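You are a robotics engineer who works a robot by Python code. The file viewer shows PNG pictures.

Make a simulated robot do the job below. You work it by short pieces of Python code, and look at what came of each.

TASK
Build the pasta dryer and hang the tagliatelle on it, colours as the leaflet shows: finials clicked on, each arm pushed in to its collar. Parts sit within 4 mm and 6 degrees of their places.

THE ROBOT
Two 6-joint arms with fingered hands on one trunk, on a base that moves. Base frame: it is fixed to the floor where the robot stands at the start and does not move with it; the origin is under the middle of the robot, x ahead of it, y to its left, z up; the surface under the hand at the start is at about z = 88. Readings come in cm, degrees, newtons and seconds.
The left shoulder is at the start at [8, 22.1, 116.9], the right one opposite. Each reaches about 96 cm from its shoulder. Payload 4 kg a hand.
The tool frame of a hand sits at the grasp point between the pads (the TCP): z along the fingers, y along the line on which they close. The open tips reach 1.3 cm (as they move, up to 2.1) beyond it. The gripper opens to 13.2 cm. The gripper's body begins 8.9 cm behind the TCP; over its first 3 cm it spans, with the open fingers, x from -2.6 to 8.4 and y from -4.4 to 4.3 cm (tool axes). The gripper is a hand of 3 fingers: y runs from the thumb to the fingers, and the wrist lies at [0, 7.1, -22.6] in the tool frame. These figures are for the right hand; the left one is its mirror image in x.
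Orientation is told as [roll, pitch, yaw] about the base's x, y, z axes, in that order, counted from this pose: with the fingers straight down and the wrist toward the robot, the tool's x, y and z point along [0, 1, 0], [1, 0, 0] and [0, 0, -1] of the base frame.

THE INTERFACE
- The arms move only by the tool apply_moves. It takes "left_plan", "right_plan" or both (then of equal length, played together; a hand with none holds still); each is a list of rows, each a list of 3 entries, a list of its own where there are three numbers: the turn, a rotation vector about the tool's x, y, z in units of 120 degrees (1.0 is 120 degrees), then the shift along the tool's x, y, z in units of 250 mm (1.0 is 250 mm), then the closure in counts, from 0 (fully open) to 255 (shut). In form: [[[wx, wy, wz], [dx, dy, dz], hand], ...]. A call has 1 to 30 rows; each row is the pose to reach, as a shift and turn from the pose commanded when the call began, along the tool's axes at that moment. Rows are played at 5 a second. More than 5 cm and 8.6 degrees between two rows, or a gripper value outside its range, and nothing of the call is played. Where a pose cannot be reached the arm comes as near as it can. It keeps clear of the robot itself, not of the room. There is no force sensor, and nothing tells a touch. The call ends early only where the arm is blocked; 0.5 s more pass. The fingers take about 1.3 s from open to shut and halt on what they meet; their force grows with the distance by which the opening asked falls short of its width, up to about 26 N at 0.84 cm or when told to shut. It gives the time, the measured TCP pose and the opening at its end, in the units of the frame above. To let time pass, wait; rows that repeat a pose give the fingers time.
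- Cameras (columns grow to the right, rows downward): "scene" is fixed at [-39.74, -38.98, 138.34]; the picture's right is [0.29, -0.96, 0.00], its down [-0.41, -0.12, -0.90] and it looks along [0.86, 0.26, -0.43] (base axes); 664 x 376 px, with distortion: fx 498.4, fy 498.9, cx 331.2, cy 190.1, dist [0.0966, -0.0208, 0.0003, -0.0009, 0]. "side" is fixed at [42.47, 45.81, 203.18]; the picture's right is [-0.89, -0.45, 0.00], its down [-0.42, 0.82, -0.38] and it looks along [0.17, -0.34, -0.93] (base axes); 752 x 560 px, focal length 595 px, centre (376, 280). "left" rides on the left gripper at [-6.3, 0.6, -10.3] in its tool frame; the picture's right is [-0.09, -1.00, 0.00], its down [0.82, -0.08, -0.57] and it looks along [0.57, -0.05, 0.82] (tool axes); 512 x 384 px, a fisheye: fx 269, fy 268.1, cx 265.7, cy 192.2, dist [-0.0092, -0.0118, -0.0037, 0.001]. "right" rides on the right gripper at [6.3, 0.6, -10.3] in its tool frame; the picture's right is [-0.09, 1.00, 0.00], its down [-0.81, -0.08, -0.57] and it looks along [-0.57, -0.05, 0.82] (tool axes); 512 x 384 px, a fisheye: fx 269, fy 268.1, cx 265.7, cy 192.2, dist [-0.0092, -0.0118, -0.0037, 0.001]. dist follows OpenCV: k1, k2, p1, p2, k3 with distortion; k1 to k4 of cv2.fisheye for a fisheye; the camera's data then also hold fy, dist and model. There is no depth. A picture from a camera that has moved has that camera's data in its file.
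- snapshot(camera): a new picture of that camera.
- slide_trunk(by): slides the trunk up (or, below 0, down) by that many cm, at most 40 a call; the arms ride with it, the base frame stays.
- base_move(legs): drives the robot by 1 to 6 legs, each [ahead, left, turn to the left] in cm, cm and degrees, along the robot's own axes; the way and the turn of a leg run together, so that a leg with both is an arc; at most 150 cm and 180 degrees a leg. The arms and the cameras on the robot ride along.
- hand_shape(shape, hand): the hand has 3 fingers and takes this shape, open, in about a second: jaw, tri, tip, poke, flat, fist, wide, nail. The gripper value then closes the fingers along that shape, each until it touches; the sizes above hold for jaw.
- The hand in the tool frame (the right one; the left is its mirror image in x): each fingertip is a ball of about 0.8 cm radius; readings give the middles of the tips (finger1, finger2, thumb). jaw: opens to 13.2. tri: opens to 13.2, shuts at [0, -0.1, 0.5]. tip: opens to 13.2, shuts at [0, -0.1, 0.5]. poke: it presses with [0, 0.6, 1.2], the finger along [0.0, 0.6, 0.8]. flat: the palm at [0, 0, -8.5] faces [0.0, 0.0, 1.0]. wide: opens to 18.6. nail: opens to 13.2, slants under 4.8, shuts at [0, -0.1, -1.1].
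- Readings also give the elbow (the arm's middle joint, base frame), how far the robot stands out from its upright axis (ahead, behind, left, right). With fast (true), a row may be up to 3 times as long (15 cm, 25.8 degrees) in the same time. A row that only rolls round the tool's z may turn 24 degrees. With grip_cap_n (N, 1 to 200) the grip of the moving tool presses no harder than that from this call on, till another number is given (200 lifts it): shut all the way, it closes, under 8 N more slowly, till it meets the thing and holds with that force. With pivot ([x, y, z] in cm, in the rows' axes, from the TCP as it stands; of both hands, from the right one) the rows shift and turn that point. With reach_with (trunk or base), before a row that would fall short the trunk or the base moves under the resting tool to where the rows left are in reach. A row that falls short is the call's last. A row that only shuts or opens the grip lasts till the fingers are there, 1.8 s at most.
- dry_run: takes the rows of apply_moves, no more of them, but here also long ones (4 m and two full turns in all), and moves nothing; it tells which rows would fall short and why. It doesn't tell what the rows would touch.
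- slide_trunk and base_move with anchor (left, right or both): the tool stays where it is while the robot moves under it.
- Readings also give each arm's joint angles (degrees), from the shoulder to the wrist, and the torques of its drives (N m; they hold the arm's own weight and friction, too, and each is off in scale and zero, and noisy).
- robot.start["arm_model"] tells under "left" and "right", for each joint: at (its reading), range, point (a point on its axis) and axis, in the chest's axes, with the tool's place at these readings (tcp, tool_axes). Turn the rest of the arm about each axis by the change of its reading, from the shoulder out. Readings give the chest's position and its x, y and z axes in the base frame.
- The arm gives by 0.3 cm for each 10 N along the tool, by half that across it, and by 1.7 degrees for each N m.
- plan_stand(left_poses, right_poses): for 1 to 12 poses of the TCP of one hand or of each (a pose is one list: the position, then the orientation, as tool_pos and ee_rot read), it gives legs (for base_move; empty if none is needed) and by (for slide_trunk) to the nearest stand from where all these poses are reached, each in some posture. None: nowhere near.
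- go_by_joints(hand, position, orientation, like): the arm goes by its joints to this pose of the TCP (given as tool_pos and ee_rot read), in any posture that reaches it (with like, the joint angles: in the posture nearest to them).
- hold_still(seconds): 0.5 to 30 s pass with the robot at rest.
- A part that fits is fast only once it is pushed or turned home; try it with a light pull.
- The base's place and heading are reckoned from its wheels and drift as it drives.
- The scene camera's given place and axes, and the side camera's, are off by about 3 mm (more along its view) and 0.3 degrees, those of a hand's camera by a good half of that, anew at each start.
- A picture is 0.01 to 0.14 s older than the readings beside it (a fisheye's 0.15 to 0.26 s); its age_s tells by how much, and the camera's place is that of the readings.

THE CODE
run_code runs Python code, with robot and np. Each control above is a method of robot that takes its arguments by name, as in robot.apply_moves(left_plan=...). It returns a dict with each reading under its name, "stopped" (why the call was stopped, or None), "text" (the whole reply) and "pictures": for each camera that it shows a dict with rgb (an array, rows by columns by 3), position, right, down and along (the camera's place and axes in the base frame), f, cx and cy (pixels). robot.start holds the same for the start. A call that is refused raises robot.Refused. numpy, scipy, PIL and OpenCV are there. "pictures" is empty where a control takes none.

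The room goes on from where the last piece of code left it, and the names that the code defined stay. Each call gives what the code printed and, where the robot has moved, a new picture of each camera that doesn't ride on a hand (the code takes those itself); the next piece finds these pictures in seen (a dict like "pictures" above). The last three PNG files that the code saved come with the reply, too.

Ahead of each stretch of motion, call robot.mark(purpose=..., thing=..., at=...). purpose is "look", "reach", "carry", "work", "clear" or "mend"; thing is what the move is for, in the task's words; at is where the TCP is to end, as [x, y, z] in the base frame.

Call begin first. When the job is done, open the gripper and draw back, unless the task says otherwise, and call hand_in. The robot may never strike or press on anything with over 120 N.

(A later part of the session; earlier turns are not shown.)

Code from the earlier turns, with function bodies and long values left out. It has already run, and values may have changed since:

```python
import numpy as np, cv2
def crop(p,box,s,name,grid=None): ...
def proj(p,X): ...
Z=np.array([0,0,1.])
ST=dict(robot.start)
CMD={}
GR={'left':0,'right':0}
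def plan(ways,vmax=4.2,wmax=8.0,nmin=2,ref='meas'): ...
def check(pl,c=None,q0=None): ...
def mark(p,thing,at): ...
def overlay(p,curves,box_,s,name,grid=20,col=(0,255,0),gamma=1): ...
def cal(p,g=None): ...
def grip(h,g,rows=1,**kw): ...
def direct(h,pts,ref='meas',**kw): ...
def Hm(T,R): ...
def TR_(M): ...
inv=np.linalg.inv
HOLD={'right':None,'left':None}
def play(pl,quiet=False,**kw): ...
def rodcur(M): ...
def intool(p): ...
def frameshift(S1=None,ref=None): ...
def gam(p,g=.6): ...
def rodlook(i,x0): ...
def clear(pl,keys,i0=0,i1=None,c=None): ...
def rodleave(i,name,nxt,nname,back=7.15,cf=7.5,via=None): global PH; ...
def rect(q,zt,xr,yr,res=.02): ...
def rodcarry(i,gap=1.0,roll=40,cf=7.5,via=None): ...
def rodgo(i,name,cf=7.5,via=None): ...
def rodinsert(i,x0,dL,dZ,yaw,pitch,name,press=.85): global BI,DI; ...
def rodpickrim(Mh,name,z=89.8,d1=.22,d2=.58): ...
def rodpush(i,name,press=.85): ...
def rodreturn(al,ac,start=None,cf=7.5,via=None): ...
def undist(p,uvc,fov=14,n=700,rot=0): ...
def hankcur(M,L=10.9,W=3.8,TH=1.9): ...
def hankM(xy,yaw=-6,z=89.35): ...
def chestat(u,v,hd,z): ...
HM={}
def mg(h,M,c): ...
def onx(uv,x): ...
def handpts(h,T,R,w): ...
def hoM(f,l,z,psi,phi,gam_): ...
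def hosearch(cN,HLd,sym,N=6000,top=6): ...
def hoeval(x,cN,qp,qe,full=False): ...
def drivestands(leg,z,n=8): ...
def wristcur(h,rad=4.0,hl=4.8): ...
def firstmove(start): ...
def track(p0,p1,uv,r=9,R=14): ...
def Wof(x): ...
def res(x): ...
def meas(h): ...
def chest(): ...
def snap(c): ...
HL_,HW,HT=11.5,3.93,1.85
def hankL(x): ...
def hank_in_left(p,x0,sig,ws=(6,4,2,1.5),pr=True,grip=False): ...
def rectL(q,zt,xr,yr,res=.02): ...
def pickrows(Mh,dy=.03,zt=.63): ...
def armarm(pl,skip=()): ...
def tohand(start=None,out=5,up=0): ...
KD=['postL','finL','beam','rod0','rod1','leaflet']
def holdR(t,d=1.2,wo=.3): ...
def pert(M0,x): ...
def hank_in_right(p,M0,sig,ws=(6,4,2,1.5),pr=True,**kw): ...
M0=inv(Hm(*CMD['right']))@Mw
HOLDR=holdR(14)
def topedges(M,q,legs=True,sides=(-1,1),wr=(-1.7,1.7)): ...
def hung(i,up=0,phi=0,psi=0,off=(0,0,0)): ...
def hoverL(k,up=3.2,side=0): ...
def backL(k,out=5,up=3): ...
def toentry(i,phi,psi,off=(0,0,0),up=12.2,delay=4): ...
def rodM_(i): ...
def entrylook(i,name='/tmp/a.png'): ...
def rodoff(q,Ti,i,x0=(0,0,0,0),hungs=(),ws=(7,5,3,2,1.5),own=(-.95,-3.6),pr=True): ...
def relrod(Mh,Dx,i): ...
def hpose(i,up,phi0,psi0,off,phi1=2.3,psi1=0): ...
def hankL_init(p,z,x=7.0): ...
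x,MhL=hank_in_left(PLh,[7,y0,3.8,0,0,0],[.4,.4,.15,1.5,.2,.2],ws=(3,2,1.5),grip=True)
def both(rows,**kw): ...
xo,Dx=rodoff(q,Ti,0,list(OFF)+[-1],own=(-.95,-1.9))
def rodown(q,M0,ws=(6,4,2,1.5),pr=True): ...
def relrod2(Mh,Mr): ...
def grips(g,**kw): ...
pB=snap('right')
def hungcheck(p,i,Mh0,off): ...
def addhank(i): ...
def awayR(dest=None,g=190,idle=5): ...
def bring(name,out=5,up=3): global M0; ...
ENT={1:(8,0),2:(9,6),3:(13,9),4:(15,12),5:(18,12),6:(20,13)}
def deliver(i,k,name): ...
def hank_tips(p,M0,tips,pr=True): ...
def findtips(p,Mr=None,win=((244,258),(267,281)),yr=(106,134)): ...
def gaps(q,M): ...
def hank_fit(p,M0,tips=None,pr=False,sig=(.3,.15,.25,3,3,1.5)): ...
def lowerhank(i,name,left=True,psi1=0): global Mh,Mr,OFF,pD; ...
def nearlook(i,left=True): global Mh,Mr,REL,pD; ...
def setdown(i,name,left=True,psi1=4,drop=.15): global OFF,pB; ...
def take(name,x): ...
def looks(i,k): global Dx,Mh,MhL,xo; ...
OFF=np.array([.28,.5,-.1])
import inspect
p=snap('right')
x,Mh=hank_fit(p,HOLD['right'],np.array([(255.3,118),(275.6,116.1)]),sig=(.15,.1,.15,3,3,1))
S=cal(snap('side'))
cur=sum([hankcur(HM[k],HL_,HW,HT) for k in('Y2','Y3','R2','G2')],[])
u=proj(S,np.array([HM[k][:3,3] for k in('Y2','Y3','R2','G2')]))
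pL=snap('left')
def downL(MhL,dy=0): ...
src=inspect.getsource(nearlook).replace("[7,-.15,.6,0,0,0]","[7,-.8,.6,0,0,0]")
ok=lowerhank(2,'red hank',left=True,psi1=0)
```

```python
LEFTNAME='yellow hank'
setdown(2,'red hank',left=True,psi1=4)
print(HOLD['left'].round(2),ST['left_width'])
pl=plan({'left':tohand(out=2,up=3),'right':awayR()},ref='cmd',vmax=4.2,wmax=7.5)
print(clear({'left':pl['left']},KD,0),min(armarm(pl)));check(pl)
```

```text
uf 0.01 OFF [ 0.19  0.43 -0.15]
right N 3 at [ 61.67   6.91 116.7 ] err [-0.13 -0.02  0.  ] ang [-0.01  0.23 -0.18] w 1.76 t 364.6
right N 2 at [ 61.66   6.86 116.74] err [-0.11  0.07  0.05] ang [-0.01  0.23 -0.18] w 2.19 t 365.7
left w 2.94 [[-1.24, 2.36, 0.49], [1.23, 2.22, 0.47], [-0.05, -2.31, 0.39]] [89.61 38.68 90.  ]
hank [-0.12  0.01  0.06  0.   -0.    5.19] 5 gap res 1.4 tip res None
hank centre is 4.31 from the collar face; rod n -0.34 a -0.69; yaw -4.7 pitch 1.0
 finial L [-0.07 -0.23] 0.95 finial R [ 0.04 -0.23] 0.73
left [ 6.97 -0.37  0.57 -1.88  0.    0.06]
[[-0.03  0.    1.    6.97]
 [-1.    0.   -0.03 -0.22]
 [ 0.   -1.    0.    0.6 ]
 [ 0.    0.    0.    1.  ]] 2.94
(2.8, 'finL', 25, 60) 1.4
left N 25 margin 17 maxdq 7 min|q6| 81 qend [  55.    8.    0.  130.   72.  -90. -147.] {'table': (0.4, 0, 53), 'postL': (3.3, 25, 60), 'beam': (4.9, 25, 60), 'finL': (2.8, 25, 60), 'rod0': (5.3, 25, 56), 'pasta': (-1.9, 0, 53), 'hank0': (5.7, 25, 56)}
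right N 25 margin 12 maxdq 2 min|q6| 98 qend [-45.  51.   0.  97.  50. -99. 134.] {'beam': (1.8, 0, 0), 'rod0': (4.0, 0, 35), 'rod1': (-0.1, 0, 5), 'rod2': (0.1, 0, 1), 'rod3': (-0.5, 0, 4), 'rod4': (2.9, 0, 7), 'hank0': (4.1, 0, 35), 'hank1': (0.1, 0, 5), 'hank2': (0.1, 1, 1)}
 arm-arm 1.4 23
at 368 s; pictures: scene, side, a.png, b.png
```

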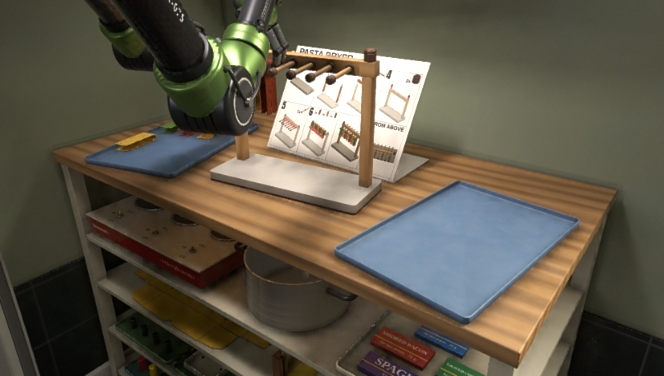

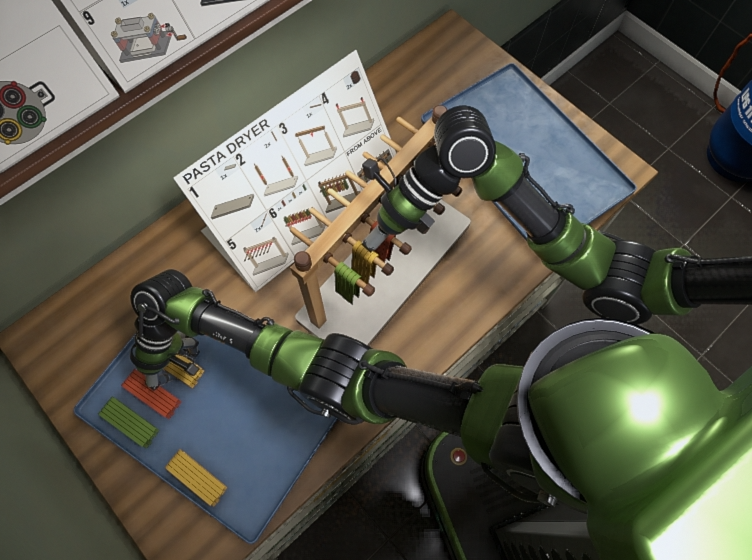

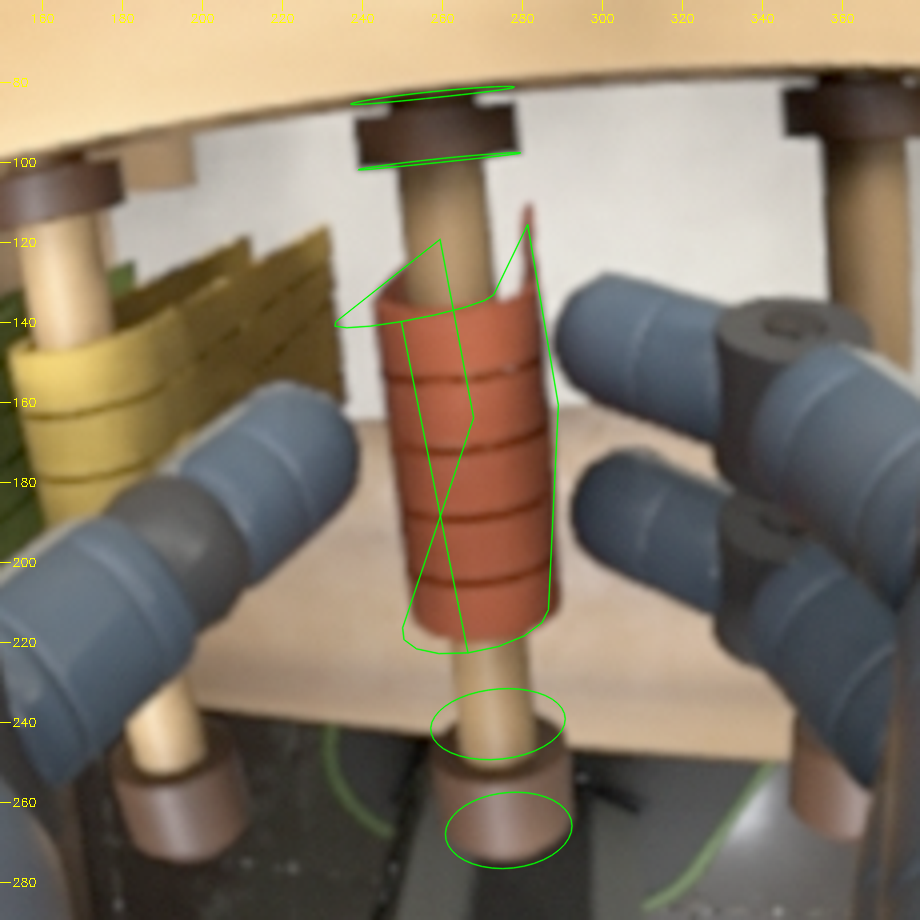

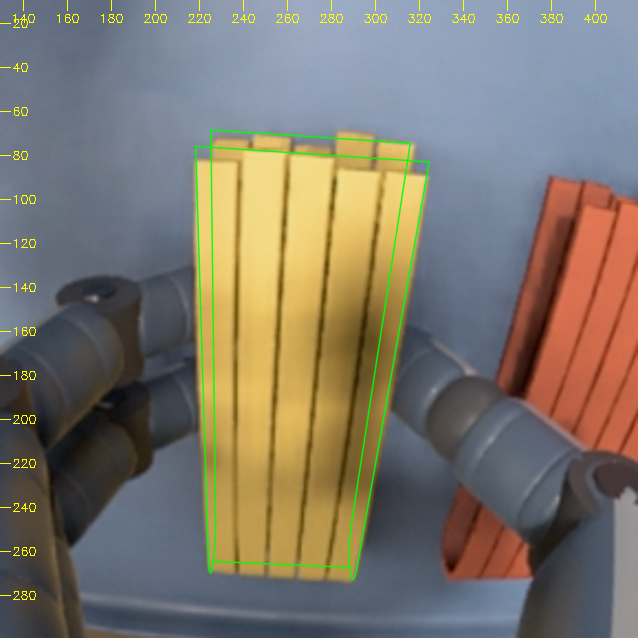

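```python
x,MhR=bring('yellow hank',out=2,up=3);print(x.round(2))
```

```text
clear (2.8, 'finL', 25, 60) 1.4
left N 25 at [ 65.46  16.1  127.64] err [-0.08 -0.28 -0.03] ang [ 0.09  0.17 -0.15] w 2.92 t 373.3
right N 25 at [ 63.26  13.08 136.75] err [-0.04  0.04 -0.  ] ang [-0.24 -0.09  0.12] w 3.28 t 373.3
fit [0.041, -0.175, 0.161, -0.046, -0.359, -1.002]
 sd [0.063, 0.022, 0.173, 1.0, 1.062, 0.613]
   R [0.8, -0.4, -0.1, 0.2, -0.0]
in left [ 7.   -0.38  0.54 -1.72  0.28  1.66]
[ 0.04 -0.17  0.16 -0.05 -0.36 -1.  ]
at 374 s; pictures: scene, side, a.png
```

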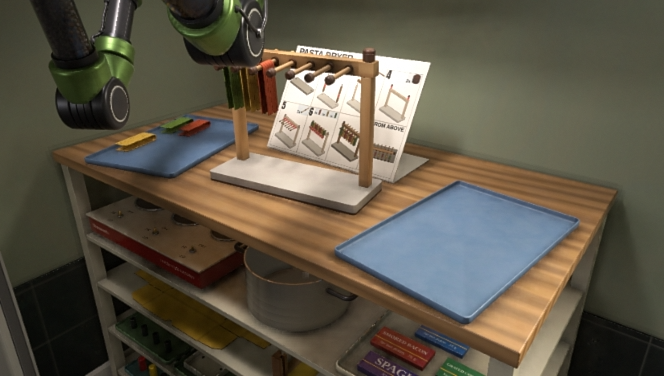

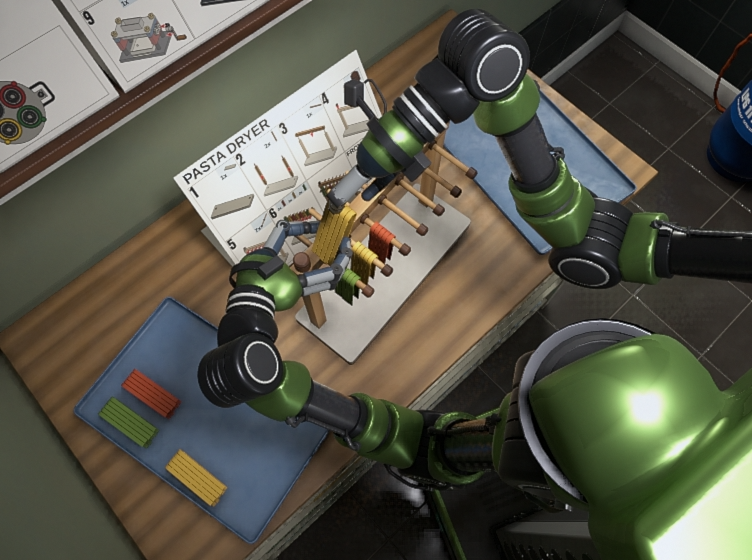

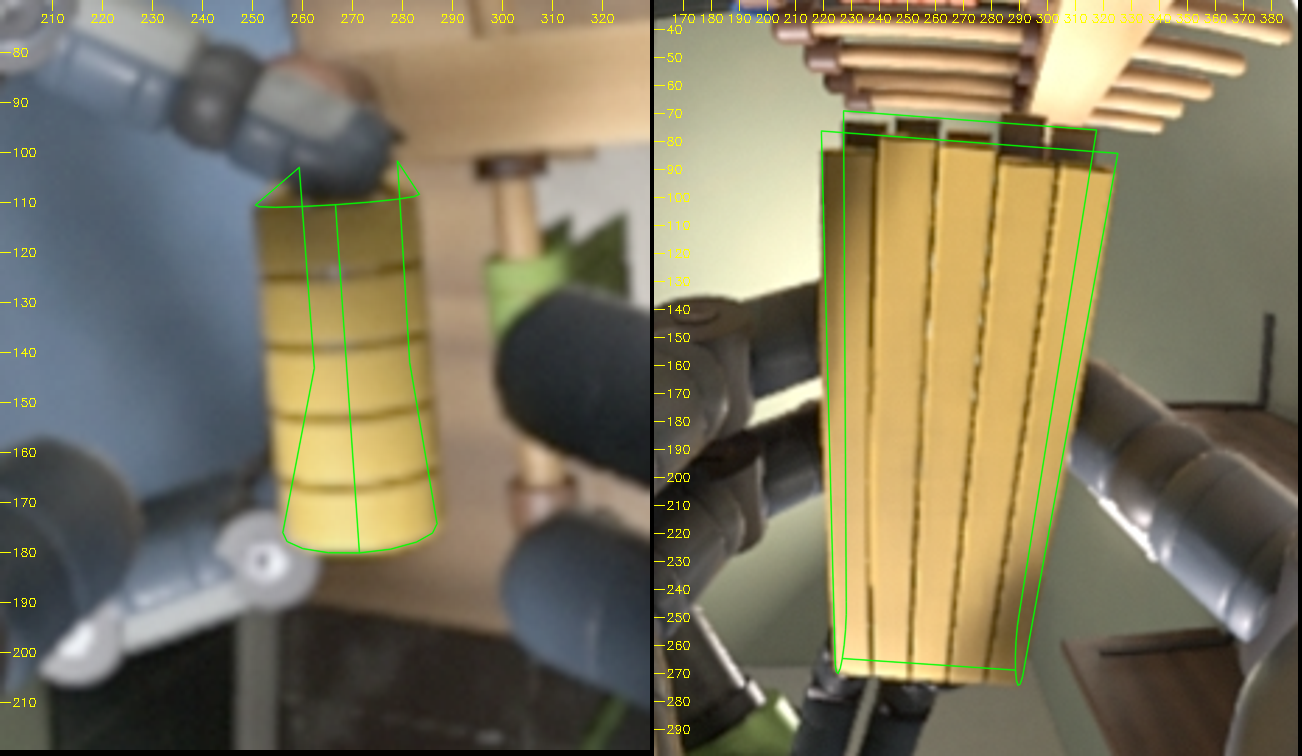

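```python
exec(inspect.getsource(take).replace("-.18,","-.10,")) if False else None
def take(name,x):
    M=pert(M0,[x[0]*.7-.10,x[1]*.8,-.08,0,0,0]);B=TR_(Hm(*CMD['right'])@M@inv(HOLDR));A=CMD['right']
    mark('reach',name,B[0])
    direct('right',[(B[0]-d*B[1][:,2],B[1]) for d in(3.0,1.8,.7,.1,0)],ref='cmd')
    grip('right',255,grip_cap_n=6)
    assert 1.4<ST['right_width']<2.1
    mark('clear',name,CMD['left'][0]);grip('left',160);HOLD['left']=None
    p=snap('right');x,M=hank_fit(p,pert(HOLDR,[-.1,0,0,.8,-.3,.7]),None,sig=(.25,.15,.2,.2,.1,1.5));HOLD['right']=M
    overlay(gam(intool(p),.7),hankcur(M,11.3,HW,HT),(215,95,315,235),4,'/tmp/c.png');return x
x=take('yellow hank',x)
OFF=np.array([.25,.45,-.1])
pl=plan({'right':toentry(3,*ENT[3],off=OFF),'left':backL('R2')},ref='cmd',vmax=4.2,wmax=7.5);check(pl)
```

```text
right N 5 at [ 64.55  13.82 133.11] err [-0.06 -0.06 -0.11] ang [-0.22 -0.    0.16] w 3.28 t 375.0
right w 1.85 [[1.21, 1.61, 0.5], [-1.14, 1.72, 0.45], [-0.05, -1.73, 0.38]] [ 64.56  13.81 133.13]
left w 4.91 [[-1.2, 3.21, 0.53], [1.25, 3.15, 0.49], [0.03, -3.26, 0.38]] [ 65.46  16.09 127.65]
hank [ 0.22  0.13  0.31 -0.    0.   -0.11] 8 gap res 1.1 tip res None
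right N 24 margin 7 maxdq 3 min|q6| 95 qend [ -36.   34.    0.  114.   46. -106.  120.] {'postL': (3.6, 0, 60), 'beam': (2.4, 24, 60), 'finL': (3.0, 0, 60), 'rod0': (5.1, 14, 56), 'rod1': (4.3, 16, 56), 'rod2': (2.6, 24, 56), 'rod3': (-0.2, 24, 56), 'rod4': (2.9, 24, 56), 'hank0': (5.4, 14, 56), 'hank1': (4.7, 16, 56), 'hank2': (2.7, 24, 56)}
left N 24 margin 17 maxdq 7 min|q6| 80 qend [ 49.  37.   0.  50. -40. -80. -98.] {'table': (3.8, 24, 0), 'pasta': (1.6, 24, 0)}
 arm-arm 0.3 1
at 377 s; pictures: scene, side, c.png
```

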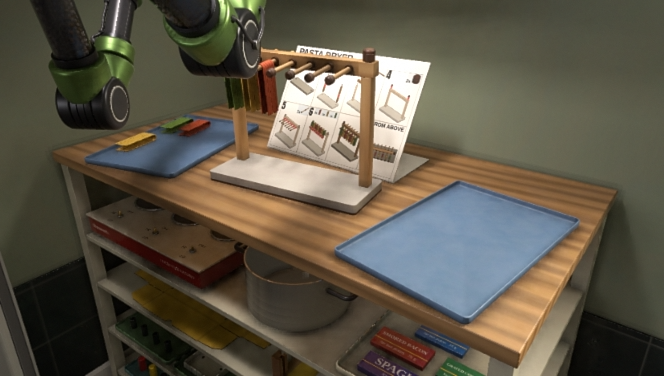

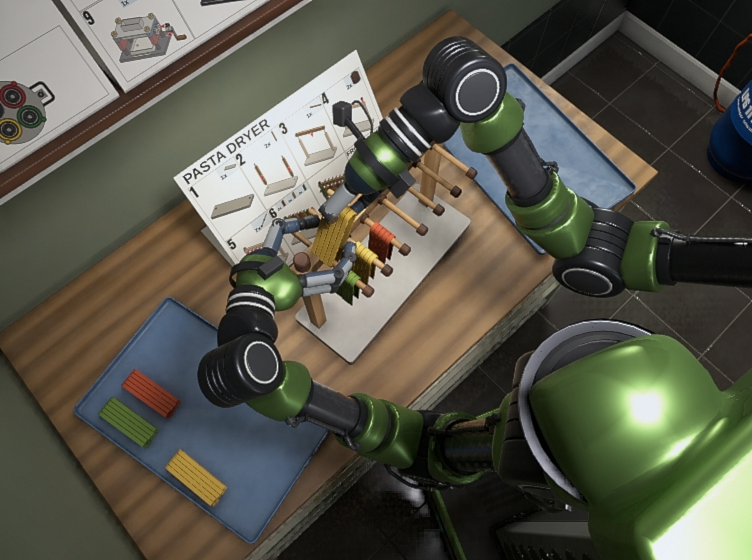

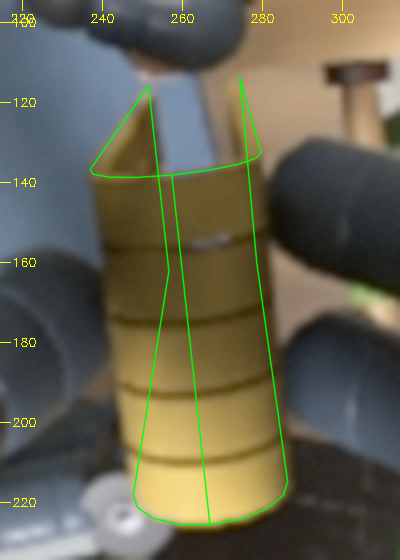

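```python
o=deliver(3,'R2','yellow hank')
```

```text
right N 24 margin 7 maxdq 3 min|q6| 95 qend [ -36.   34.    0.  114.   46. -106.  120.] {'postL': (3.6, 0, 60), 'beam': (2.4, 24, 60), 'finL': (3.0, 0, 60), 'rod0': (5.1, 14, 56), 'rod1': (4.3, 16, 56), 'rod2': (2.6, 24, 56), 'rod3': (-0.2, 24, 56), 'rod4': (2.9, 24, 56), 'hank0': (5.4, 14, 56), 'hank1': (4.7, 16, 56), 'hank2': (2.7, 24, 56)}
left N 24 margin 17 maxdq 7 min|q6| 80 qend [ 49.  37.   0.  50. -40. -80. -98.] {'table': (3.8, 24, 0), 'pasta': (1.6, 24, 0)}
 arm-arm 0.3 1
clear (2.4, 'beam', 24, 60)
right N 24 at [ 57.79   1.47 128.05] err [-0.15  0.22  0.08] ang [-0.03  0.1   0.35] w 1.88 t 382.7
left N 24 at [90.15 45.53 93.19] err [-0.1   0.    0.07] ang [ 0.22  0.18 -0.35] w 4.44 t 382.7
fit [0.066, 0.267, -0.018, -0.03]
 sd [0.021, 0.016, 0.069, 0.225]
   R [-0.1, -0.1, 0.1, -0.0, -0.3, -0.0, 0.2, 0.4, -0.3, 0.6, 0.2]
tips [[251.5, 116.9], [272.9, 114.9]]
hank [-0.04 -0.01 -0.13  0.35 -0.08  0.59] 8 gap res 0.5 tip res [ 0.  -0.1]
rod at the far / near edge: along, (n,a) [(np.float64(-2.09), [-0.24, -13.05]), (np.float64(-6.09), [-0.22, -12.29])]
fit [7.161, -0.341, 3.938, -0.686, 0.024, -0.011]
 sd [0.052, 0.015, 0.049, 0.103, 0.193, 0.198]
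   L [0.0, -0.0, -0.0, 0.0, 0.0]
at 383 s; pictures: scene, side, a.png, b.png
```

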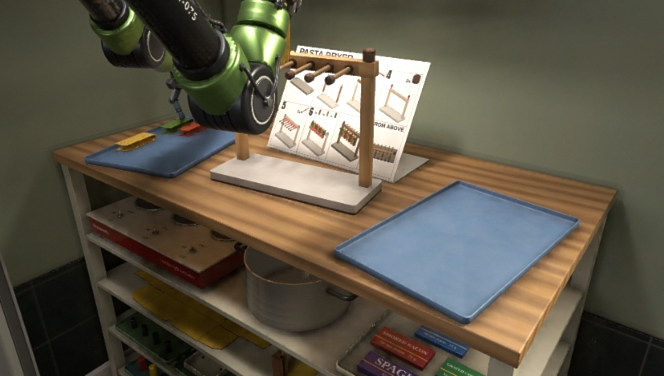

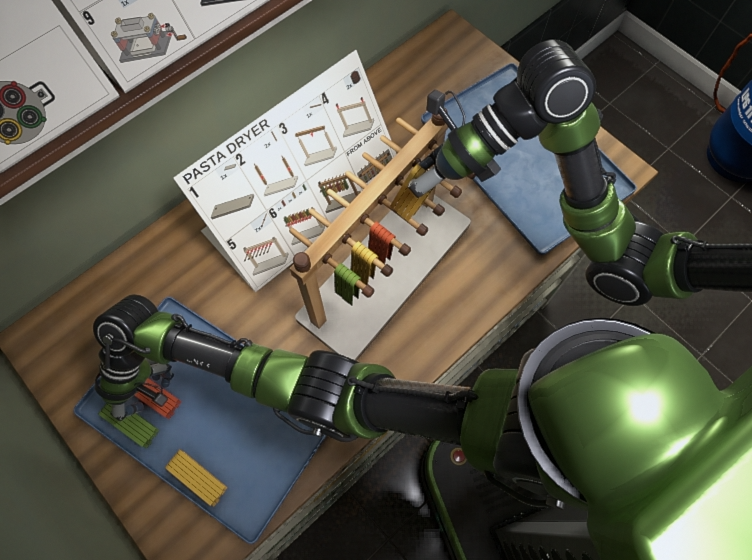

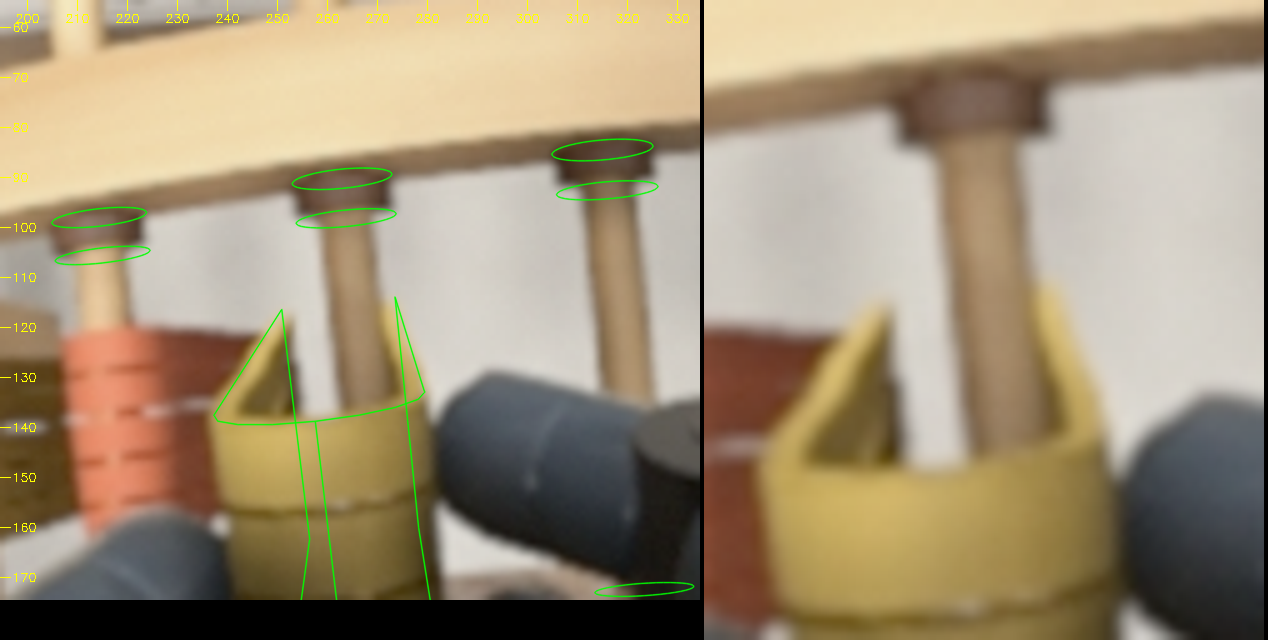

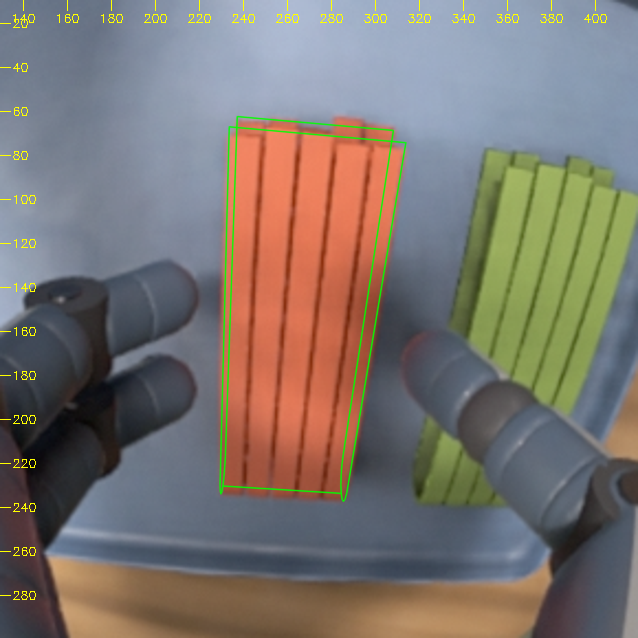

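```python
HOLD['right']=Mh
c=chest()
for i in(3,4,5,6):
    for ps in(0,4):
        print(i,ps,[round(mg('right',*hpose(i,u,*ENT[i],OFF,psi1=ps)),1) if True else 0 for u in(12.2,9.8,7.2,3.8,.9,0)])
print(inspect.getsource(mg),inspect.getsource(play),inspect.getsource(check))
```

```text
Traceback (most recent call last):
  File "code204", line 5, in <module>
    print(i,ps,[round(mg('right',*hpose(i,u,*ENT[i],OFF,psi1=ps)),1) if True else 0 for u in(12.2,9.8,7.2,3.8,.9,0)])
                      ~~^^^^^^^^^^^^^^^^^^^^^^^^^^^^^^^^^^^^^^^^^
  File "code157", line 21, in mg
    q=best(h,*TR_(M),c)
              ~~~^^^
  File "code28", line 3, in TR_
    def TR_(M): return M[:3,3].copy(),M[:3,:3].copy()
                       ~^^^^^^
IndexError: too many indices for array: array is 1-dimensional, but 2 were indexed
at 383 s; pictures: none, as the robot has not moved
```

```python
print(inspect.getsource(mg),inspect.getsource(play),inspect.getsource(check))
for i in(3,4,5,6):
    for ps in(0,4):
        print(i,ps,[np.round(mg('right',Hm(*hpose(i,u,*ENT[i],OFF,psi1=ps)),c)[0] if isinstance(mg('right',Hm(*hpose(i,u,*ENT[i],OFF,psi1=ps)),c),tuple) else mg('right',Hm(*hpose(i,u,*ENT[i],OFF,psi1=ps)),c),1) for u in(12.2,9.8,7.2,3.8,.9,0)])
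```

```text
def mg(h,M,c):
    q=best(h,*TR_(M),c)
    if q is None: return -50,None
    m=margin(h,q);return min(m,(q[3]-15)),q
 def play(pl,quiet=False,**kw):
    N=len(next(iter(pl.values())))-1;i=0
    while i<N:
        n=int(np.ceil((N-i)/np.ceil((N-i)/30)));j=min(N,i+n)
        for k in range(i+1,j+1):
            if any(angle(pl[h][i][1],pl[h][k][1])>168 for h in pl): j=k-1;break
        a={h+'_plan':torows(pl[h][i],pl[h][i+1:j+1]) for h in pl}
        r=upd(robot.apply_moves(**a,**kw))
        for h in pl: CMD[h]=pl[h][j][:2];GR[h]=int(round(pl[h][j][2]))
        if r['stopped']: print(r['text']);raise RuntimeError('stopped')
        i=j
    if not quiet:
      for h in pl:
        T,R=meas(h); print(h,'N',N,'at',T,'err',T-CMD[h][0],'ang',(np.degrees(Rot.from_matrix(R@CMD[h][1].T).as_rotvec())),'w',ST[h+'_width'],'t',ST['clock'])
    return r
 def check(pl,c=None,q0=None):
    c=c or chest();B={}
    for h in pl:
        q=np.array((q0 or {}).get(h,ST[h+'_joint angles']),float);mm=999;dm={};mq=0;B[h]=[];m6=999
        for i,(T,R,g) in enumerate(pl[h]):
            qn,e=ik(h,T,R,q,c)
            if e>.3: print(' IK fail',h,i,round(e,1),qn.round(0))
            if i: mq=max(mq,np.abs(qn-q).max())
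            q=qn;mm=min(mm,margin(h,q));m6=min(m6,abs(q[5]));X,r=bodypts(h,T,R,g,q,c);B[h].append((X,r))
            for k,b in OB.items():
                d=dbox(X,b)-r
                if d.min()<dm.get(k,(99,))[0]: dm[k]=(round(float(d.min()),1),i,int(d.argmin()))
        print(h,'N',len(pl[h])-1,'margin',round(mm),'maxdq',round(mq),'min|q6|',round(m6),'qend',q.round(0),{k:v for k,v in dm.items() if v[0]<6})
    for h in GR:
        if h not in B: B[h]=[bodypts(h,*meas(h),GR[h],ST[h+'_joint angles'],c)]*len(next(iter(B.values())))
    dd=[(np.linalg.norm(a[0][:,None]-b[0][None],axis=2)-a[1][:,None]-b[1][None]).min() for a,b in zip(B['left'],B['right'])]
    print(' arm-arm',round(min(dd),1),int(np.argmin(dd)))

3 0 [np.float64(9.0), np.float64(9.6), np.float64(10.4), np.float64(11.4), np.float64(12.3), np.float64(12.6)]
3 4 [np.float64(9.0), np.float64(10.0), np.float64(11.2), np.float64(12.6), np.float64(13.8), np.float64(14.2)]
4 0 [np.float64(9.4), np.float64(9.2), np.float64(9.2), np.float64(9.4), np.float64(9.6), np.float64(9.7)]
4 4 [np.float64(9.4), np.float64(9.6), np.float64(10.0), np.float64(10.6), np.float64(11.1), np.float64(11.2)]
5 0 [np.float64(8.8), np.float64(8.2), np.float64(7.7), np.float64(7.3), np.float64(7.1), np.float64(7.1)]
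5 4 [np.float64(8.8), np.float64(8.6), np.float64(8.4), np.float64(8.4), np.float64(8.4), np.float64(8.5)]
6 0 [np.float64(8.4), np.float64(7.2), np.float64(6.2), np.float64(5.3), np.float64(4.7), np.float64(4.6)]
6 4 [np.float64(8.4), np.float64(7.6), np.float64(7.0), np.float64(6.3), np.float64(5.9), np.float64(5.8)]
at 383 s; pictures: none, as the robot has not moved
```

```python
ok=lowerhank(3,'yellow hank',left=True,psi1=0);print(ok,REL)
```

```text
right N 5 at [ 58.83   1.58 125.98] err [ 0.02  0.06 -0.01] ang [0.   0.06 0.16] w 1.88 t 384.8
tips moved [-0.2  0.6] rod [0.   0.24 0.03 0.24]
rod at the far / near edge: along, (n,a) [(np.float64(-2.1), [-0.0, -10.78]), (np.float64(-6.07), [-0.04, -10.18])]
right N 7 at [ 60.57   2.28 117.24] err [-0.22 -0.02  0.03] ang [ 0.11 -0.11 -0.09] w 1.73 t 386.8
left N 7 at [90.3  44.93 89.78] err [-0.05 -0.03 -0.  ] ang [ 0.21  0.08 -0.35] w 4.44 t 386.8
hank [ 0.07  0.05  0.06  0.02 -0.05 -0.55] 8 gap res 1.2 tip res None
fit [-0.05, 0.088, 0.073, 0.04, -0.486]
 sd [0.01, 0.008, 0.05, 0.124, 0.544]
   R [-0.0, 0.1, 0.1, -0.1, -0.2, 0.1, -0.0, 0.3, -0.6, -1.4, 0.0]
hank centre is 4.14 from the collar face; rod n 0.09 a -1.77; yaw 0.6 pitch -0.5
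left [ 6.89 -0.79  0.6  -1.08  0.06 -0.  ]
True (np.float64(4.141896614827264), np.float64(0.0873518513065083), np.float64(-1.7726952112912822))
at 387 s; pictures: scene, side, c.png, a.png, b.png
```

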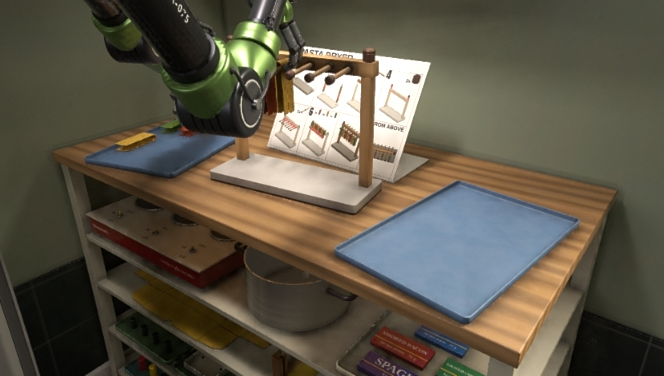

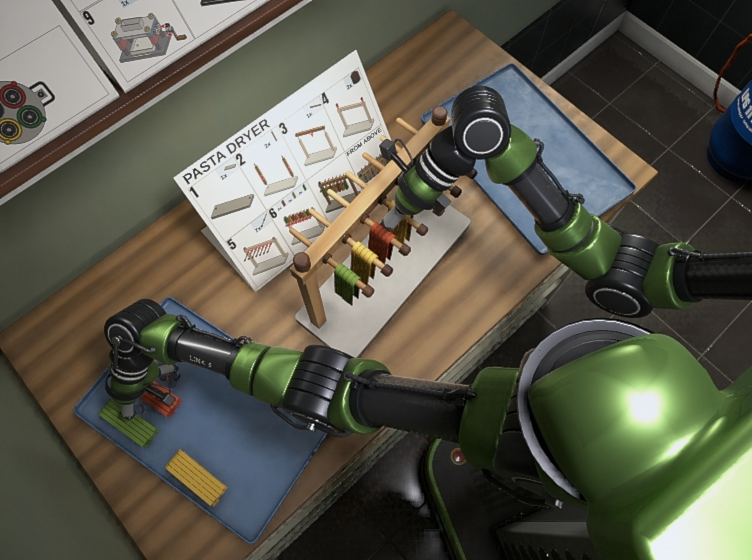

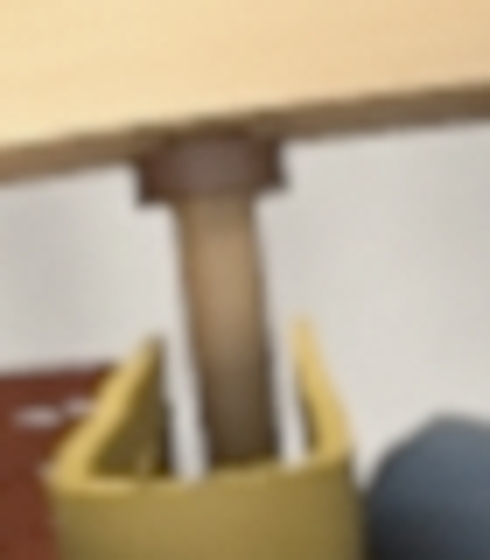

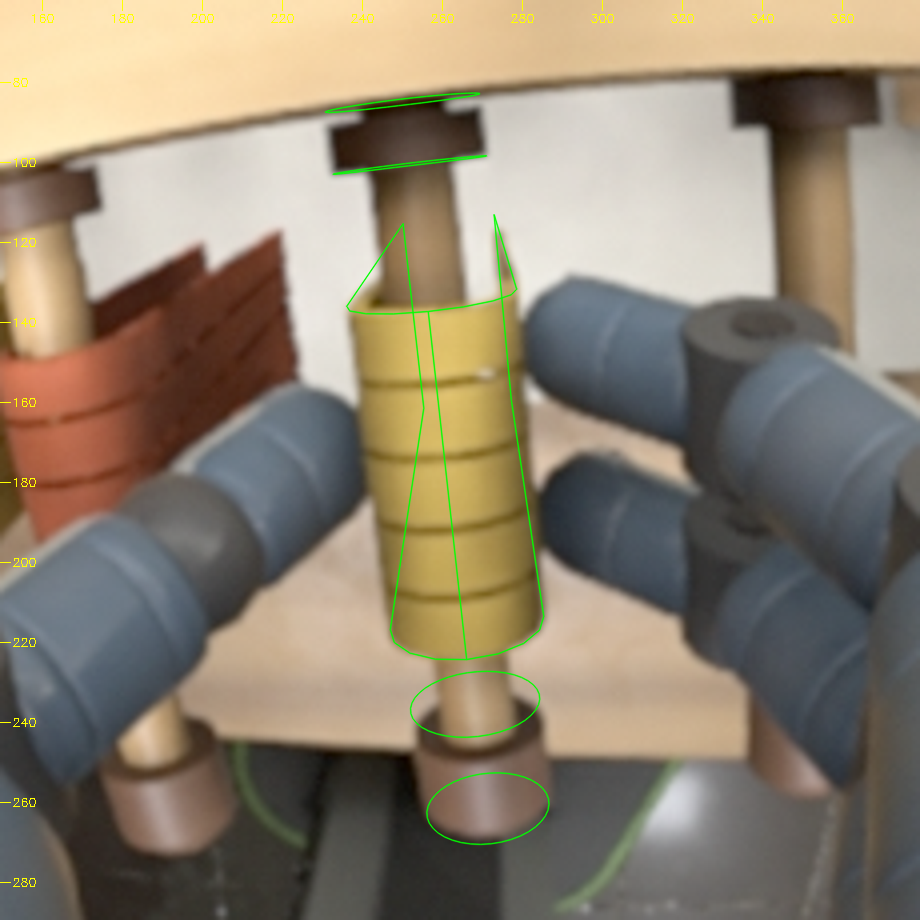

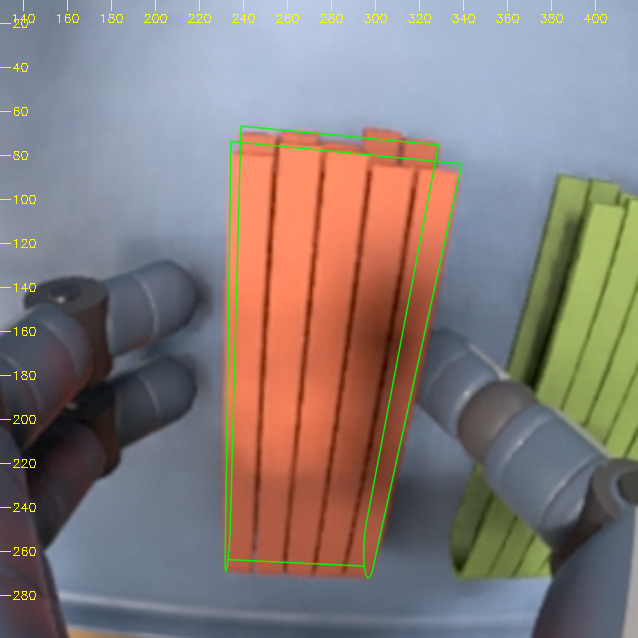

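```python
LEFTNAME='red hank'
pN3=pD
setdown(3,'yellow hank',left=True,psi1=4)
print(HOLD['left'].round(2),ST['left_width'])
pl=plan({'left':tohand(out=2,up=3),'right':awayR()},ref='cmd',vmax=4.2,wmax=7.5)
print(clear({'left':pl['left']},KD,0),min(armarm(pl)));check(pl)
crop(gam(intool(pB),.7),(130,60,400,130),5,'/tmp/c.png')
```

```text
uf -0.04 OFF [ 0.07  0.32 -0.15]
right N 3 at [ 60.59   2.39 116.31] err [-0.18 -0.01  0.05] ang [ 0.05 -0.26 -0.02] w 1.8 t 387.5
right N 2 at [ 60.66   2.24 116.36] err [-0.08 -0.02  0.11] ang [-0.14 -0.22 -0.02] w 2.34 t 388.6
left w 2.95 [[-1.13, 2.24, 0.46], [1.19, 2.25, 0.55], [-0.01, -2.4, 0.4]] [90.28 44.94 89.83]
hank [-0.13 -0.01 -0.11 -0.01  0.22 -6.64] 7 gap res 1.5 tip res None
hank centre is 4.39 from the collar face; rod n -0.25 a -0.51; yaw 5.6 pitch 0.7
 finial L [-0.32 -0.32] 0.96 finial R [-0.19 -0.34] 0.96
left [ 7.   -0.5   0.58 -2.56  0.01  0.04]
[[-0.04  0.    1.    7.  ]
 [-1.    0.   -0.04 -0.35]
 [ 0.   -1.    0.    0.6 ]
 [ 0.    0.    0.    1.  ]] 2.95
(2.8, 'finL', 25, 60) 1.3
left N 25 margin 17 maxdq 7 min|q6| 74 qend [  55.    8.    0.  130.   73.  -90. -148.] {'table': (0.2, 0, 53), 'postL': (3.3, 25, 60), 'beam': (4.9, 25, 60), 'finL': (2.8, 25, 60), 'rod0': (5.3, 25, 56), 'pasta': (-2.1, 0, 53), 'hank0': (5.7, 25, 56)}
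right N 25 margin 9 maxdq 2 min|q6| 99 qend [-45.  51.   0.  97.  50. -99. 134.] {'beam': (1.9, 0, 0), 'rod1': (3.7, 0, 8), 'rod2': (-0.2, 0, 5), 'rod3': (0.2, 2, 1), 'rod4': (-0.6, 0, 3), 'rod5': (2.8, 0, 7), 'hank1': (3.9, 0, 35), 'hank2': (-0.2, 0, 5), 'hank3': (0.2, 3, 1)}
 arm-arm 1.3 23
at 390 s; pictures: scene, side, a.png, b.png, c.png
```

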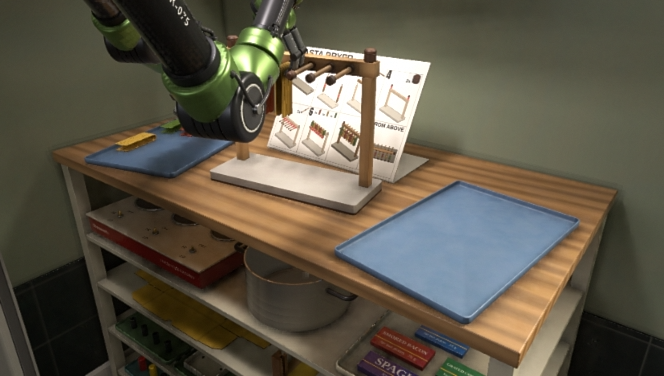

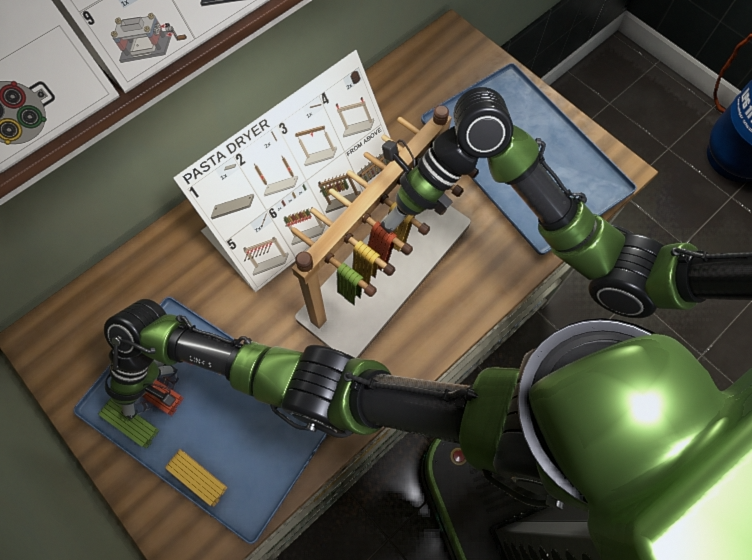

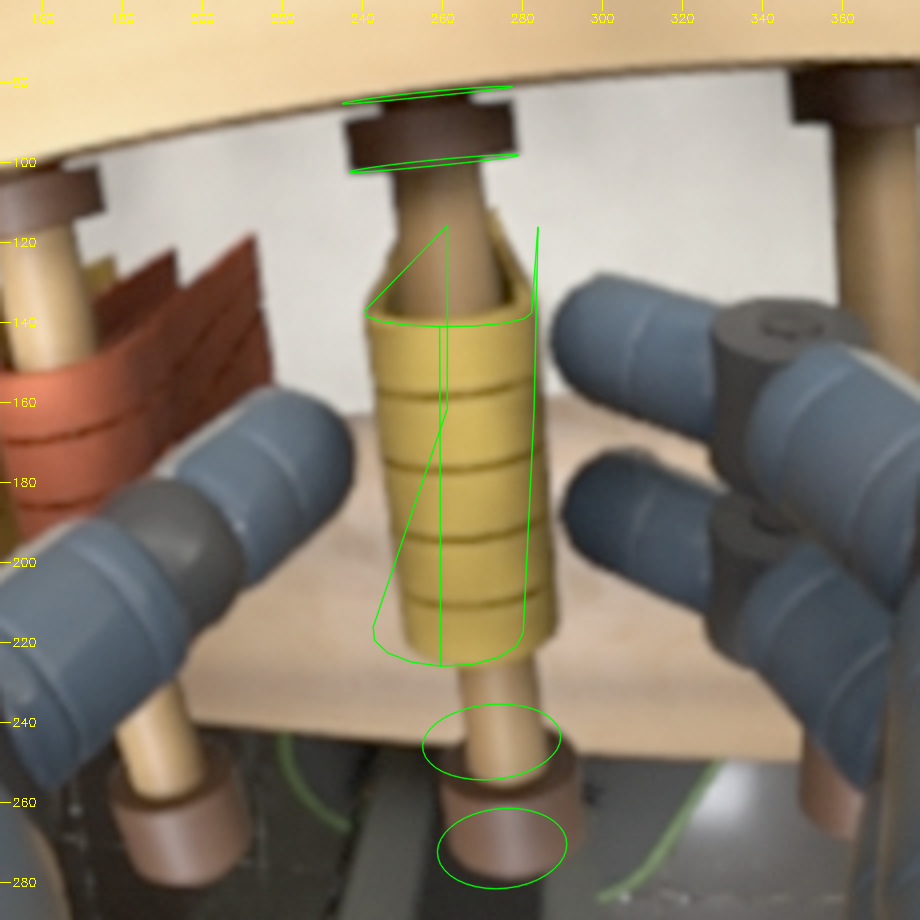

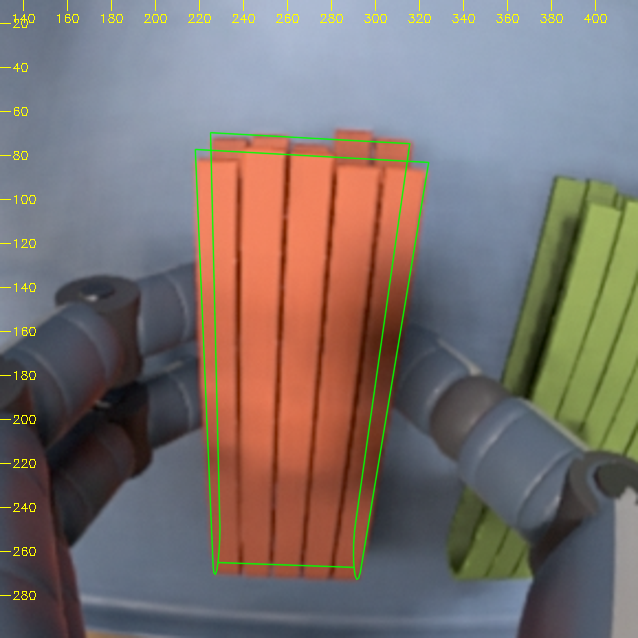

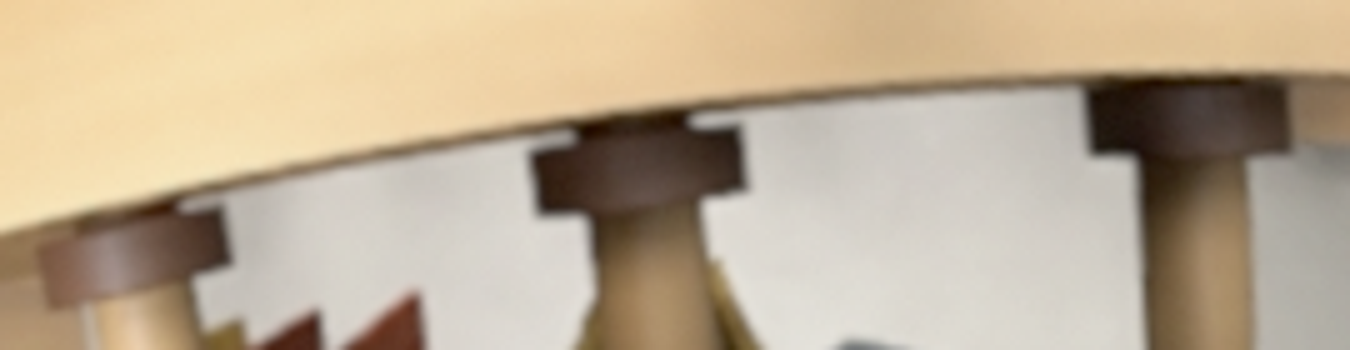

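```python
pB3=pB
x,MhR=bring('red hank',out=2,up=3);print(x.round(2));frameshift()
pH=snap('left');crop(gam(intool(pH),.8),(190,10,390,90),7,'/tmp/b.png')
S=cal(snap('side'));crop(gam(S,.8),(280,130,490,320),5,'/tmp/c.png')
```

```text
clear (2.8, 'finL', 25, 60) 1.3
left N 25 at [ 65.43  16.27 127.69] err [-0.06 -0.13  0.06] ang [ 0.05  0.12 -0.32] w 2.66 t 395.2
right N 25 at [ 63.25  13.09 136.87] err [-0.05  0.05  0.12] ang [-0.2   0.09  0.19] w 3.41 t 395.2
fit [-0.118, 0.041, 0.222, -0.017, 0.088, -0.361]
 sd [0.047, 0.018, 0.12, 0.998, 0.979, 0.384]
   R [-0.1, 0.1, 0.3, -0.1, -0.1]
in left [ 7.03 -0.38  0.58 -2.11  0.23  0.03]
[-0.12  0.04  0.22 -0.02  0.09 -0.36]
 finial L [-0.42 -0.05] 0.88 finial R [-0.06 -2.18] 0.44
at 396 s; pictures: scene, side, a.png, b.png, c.png
```

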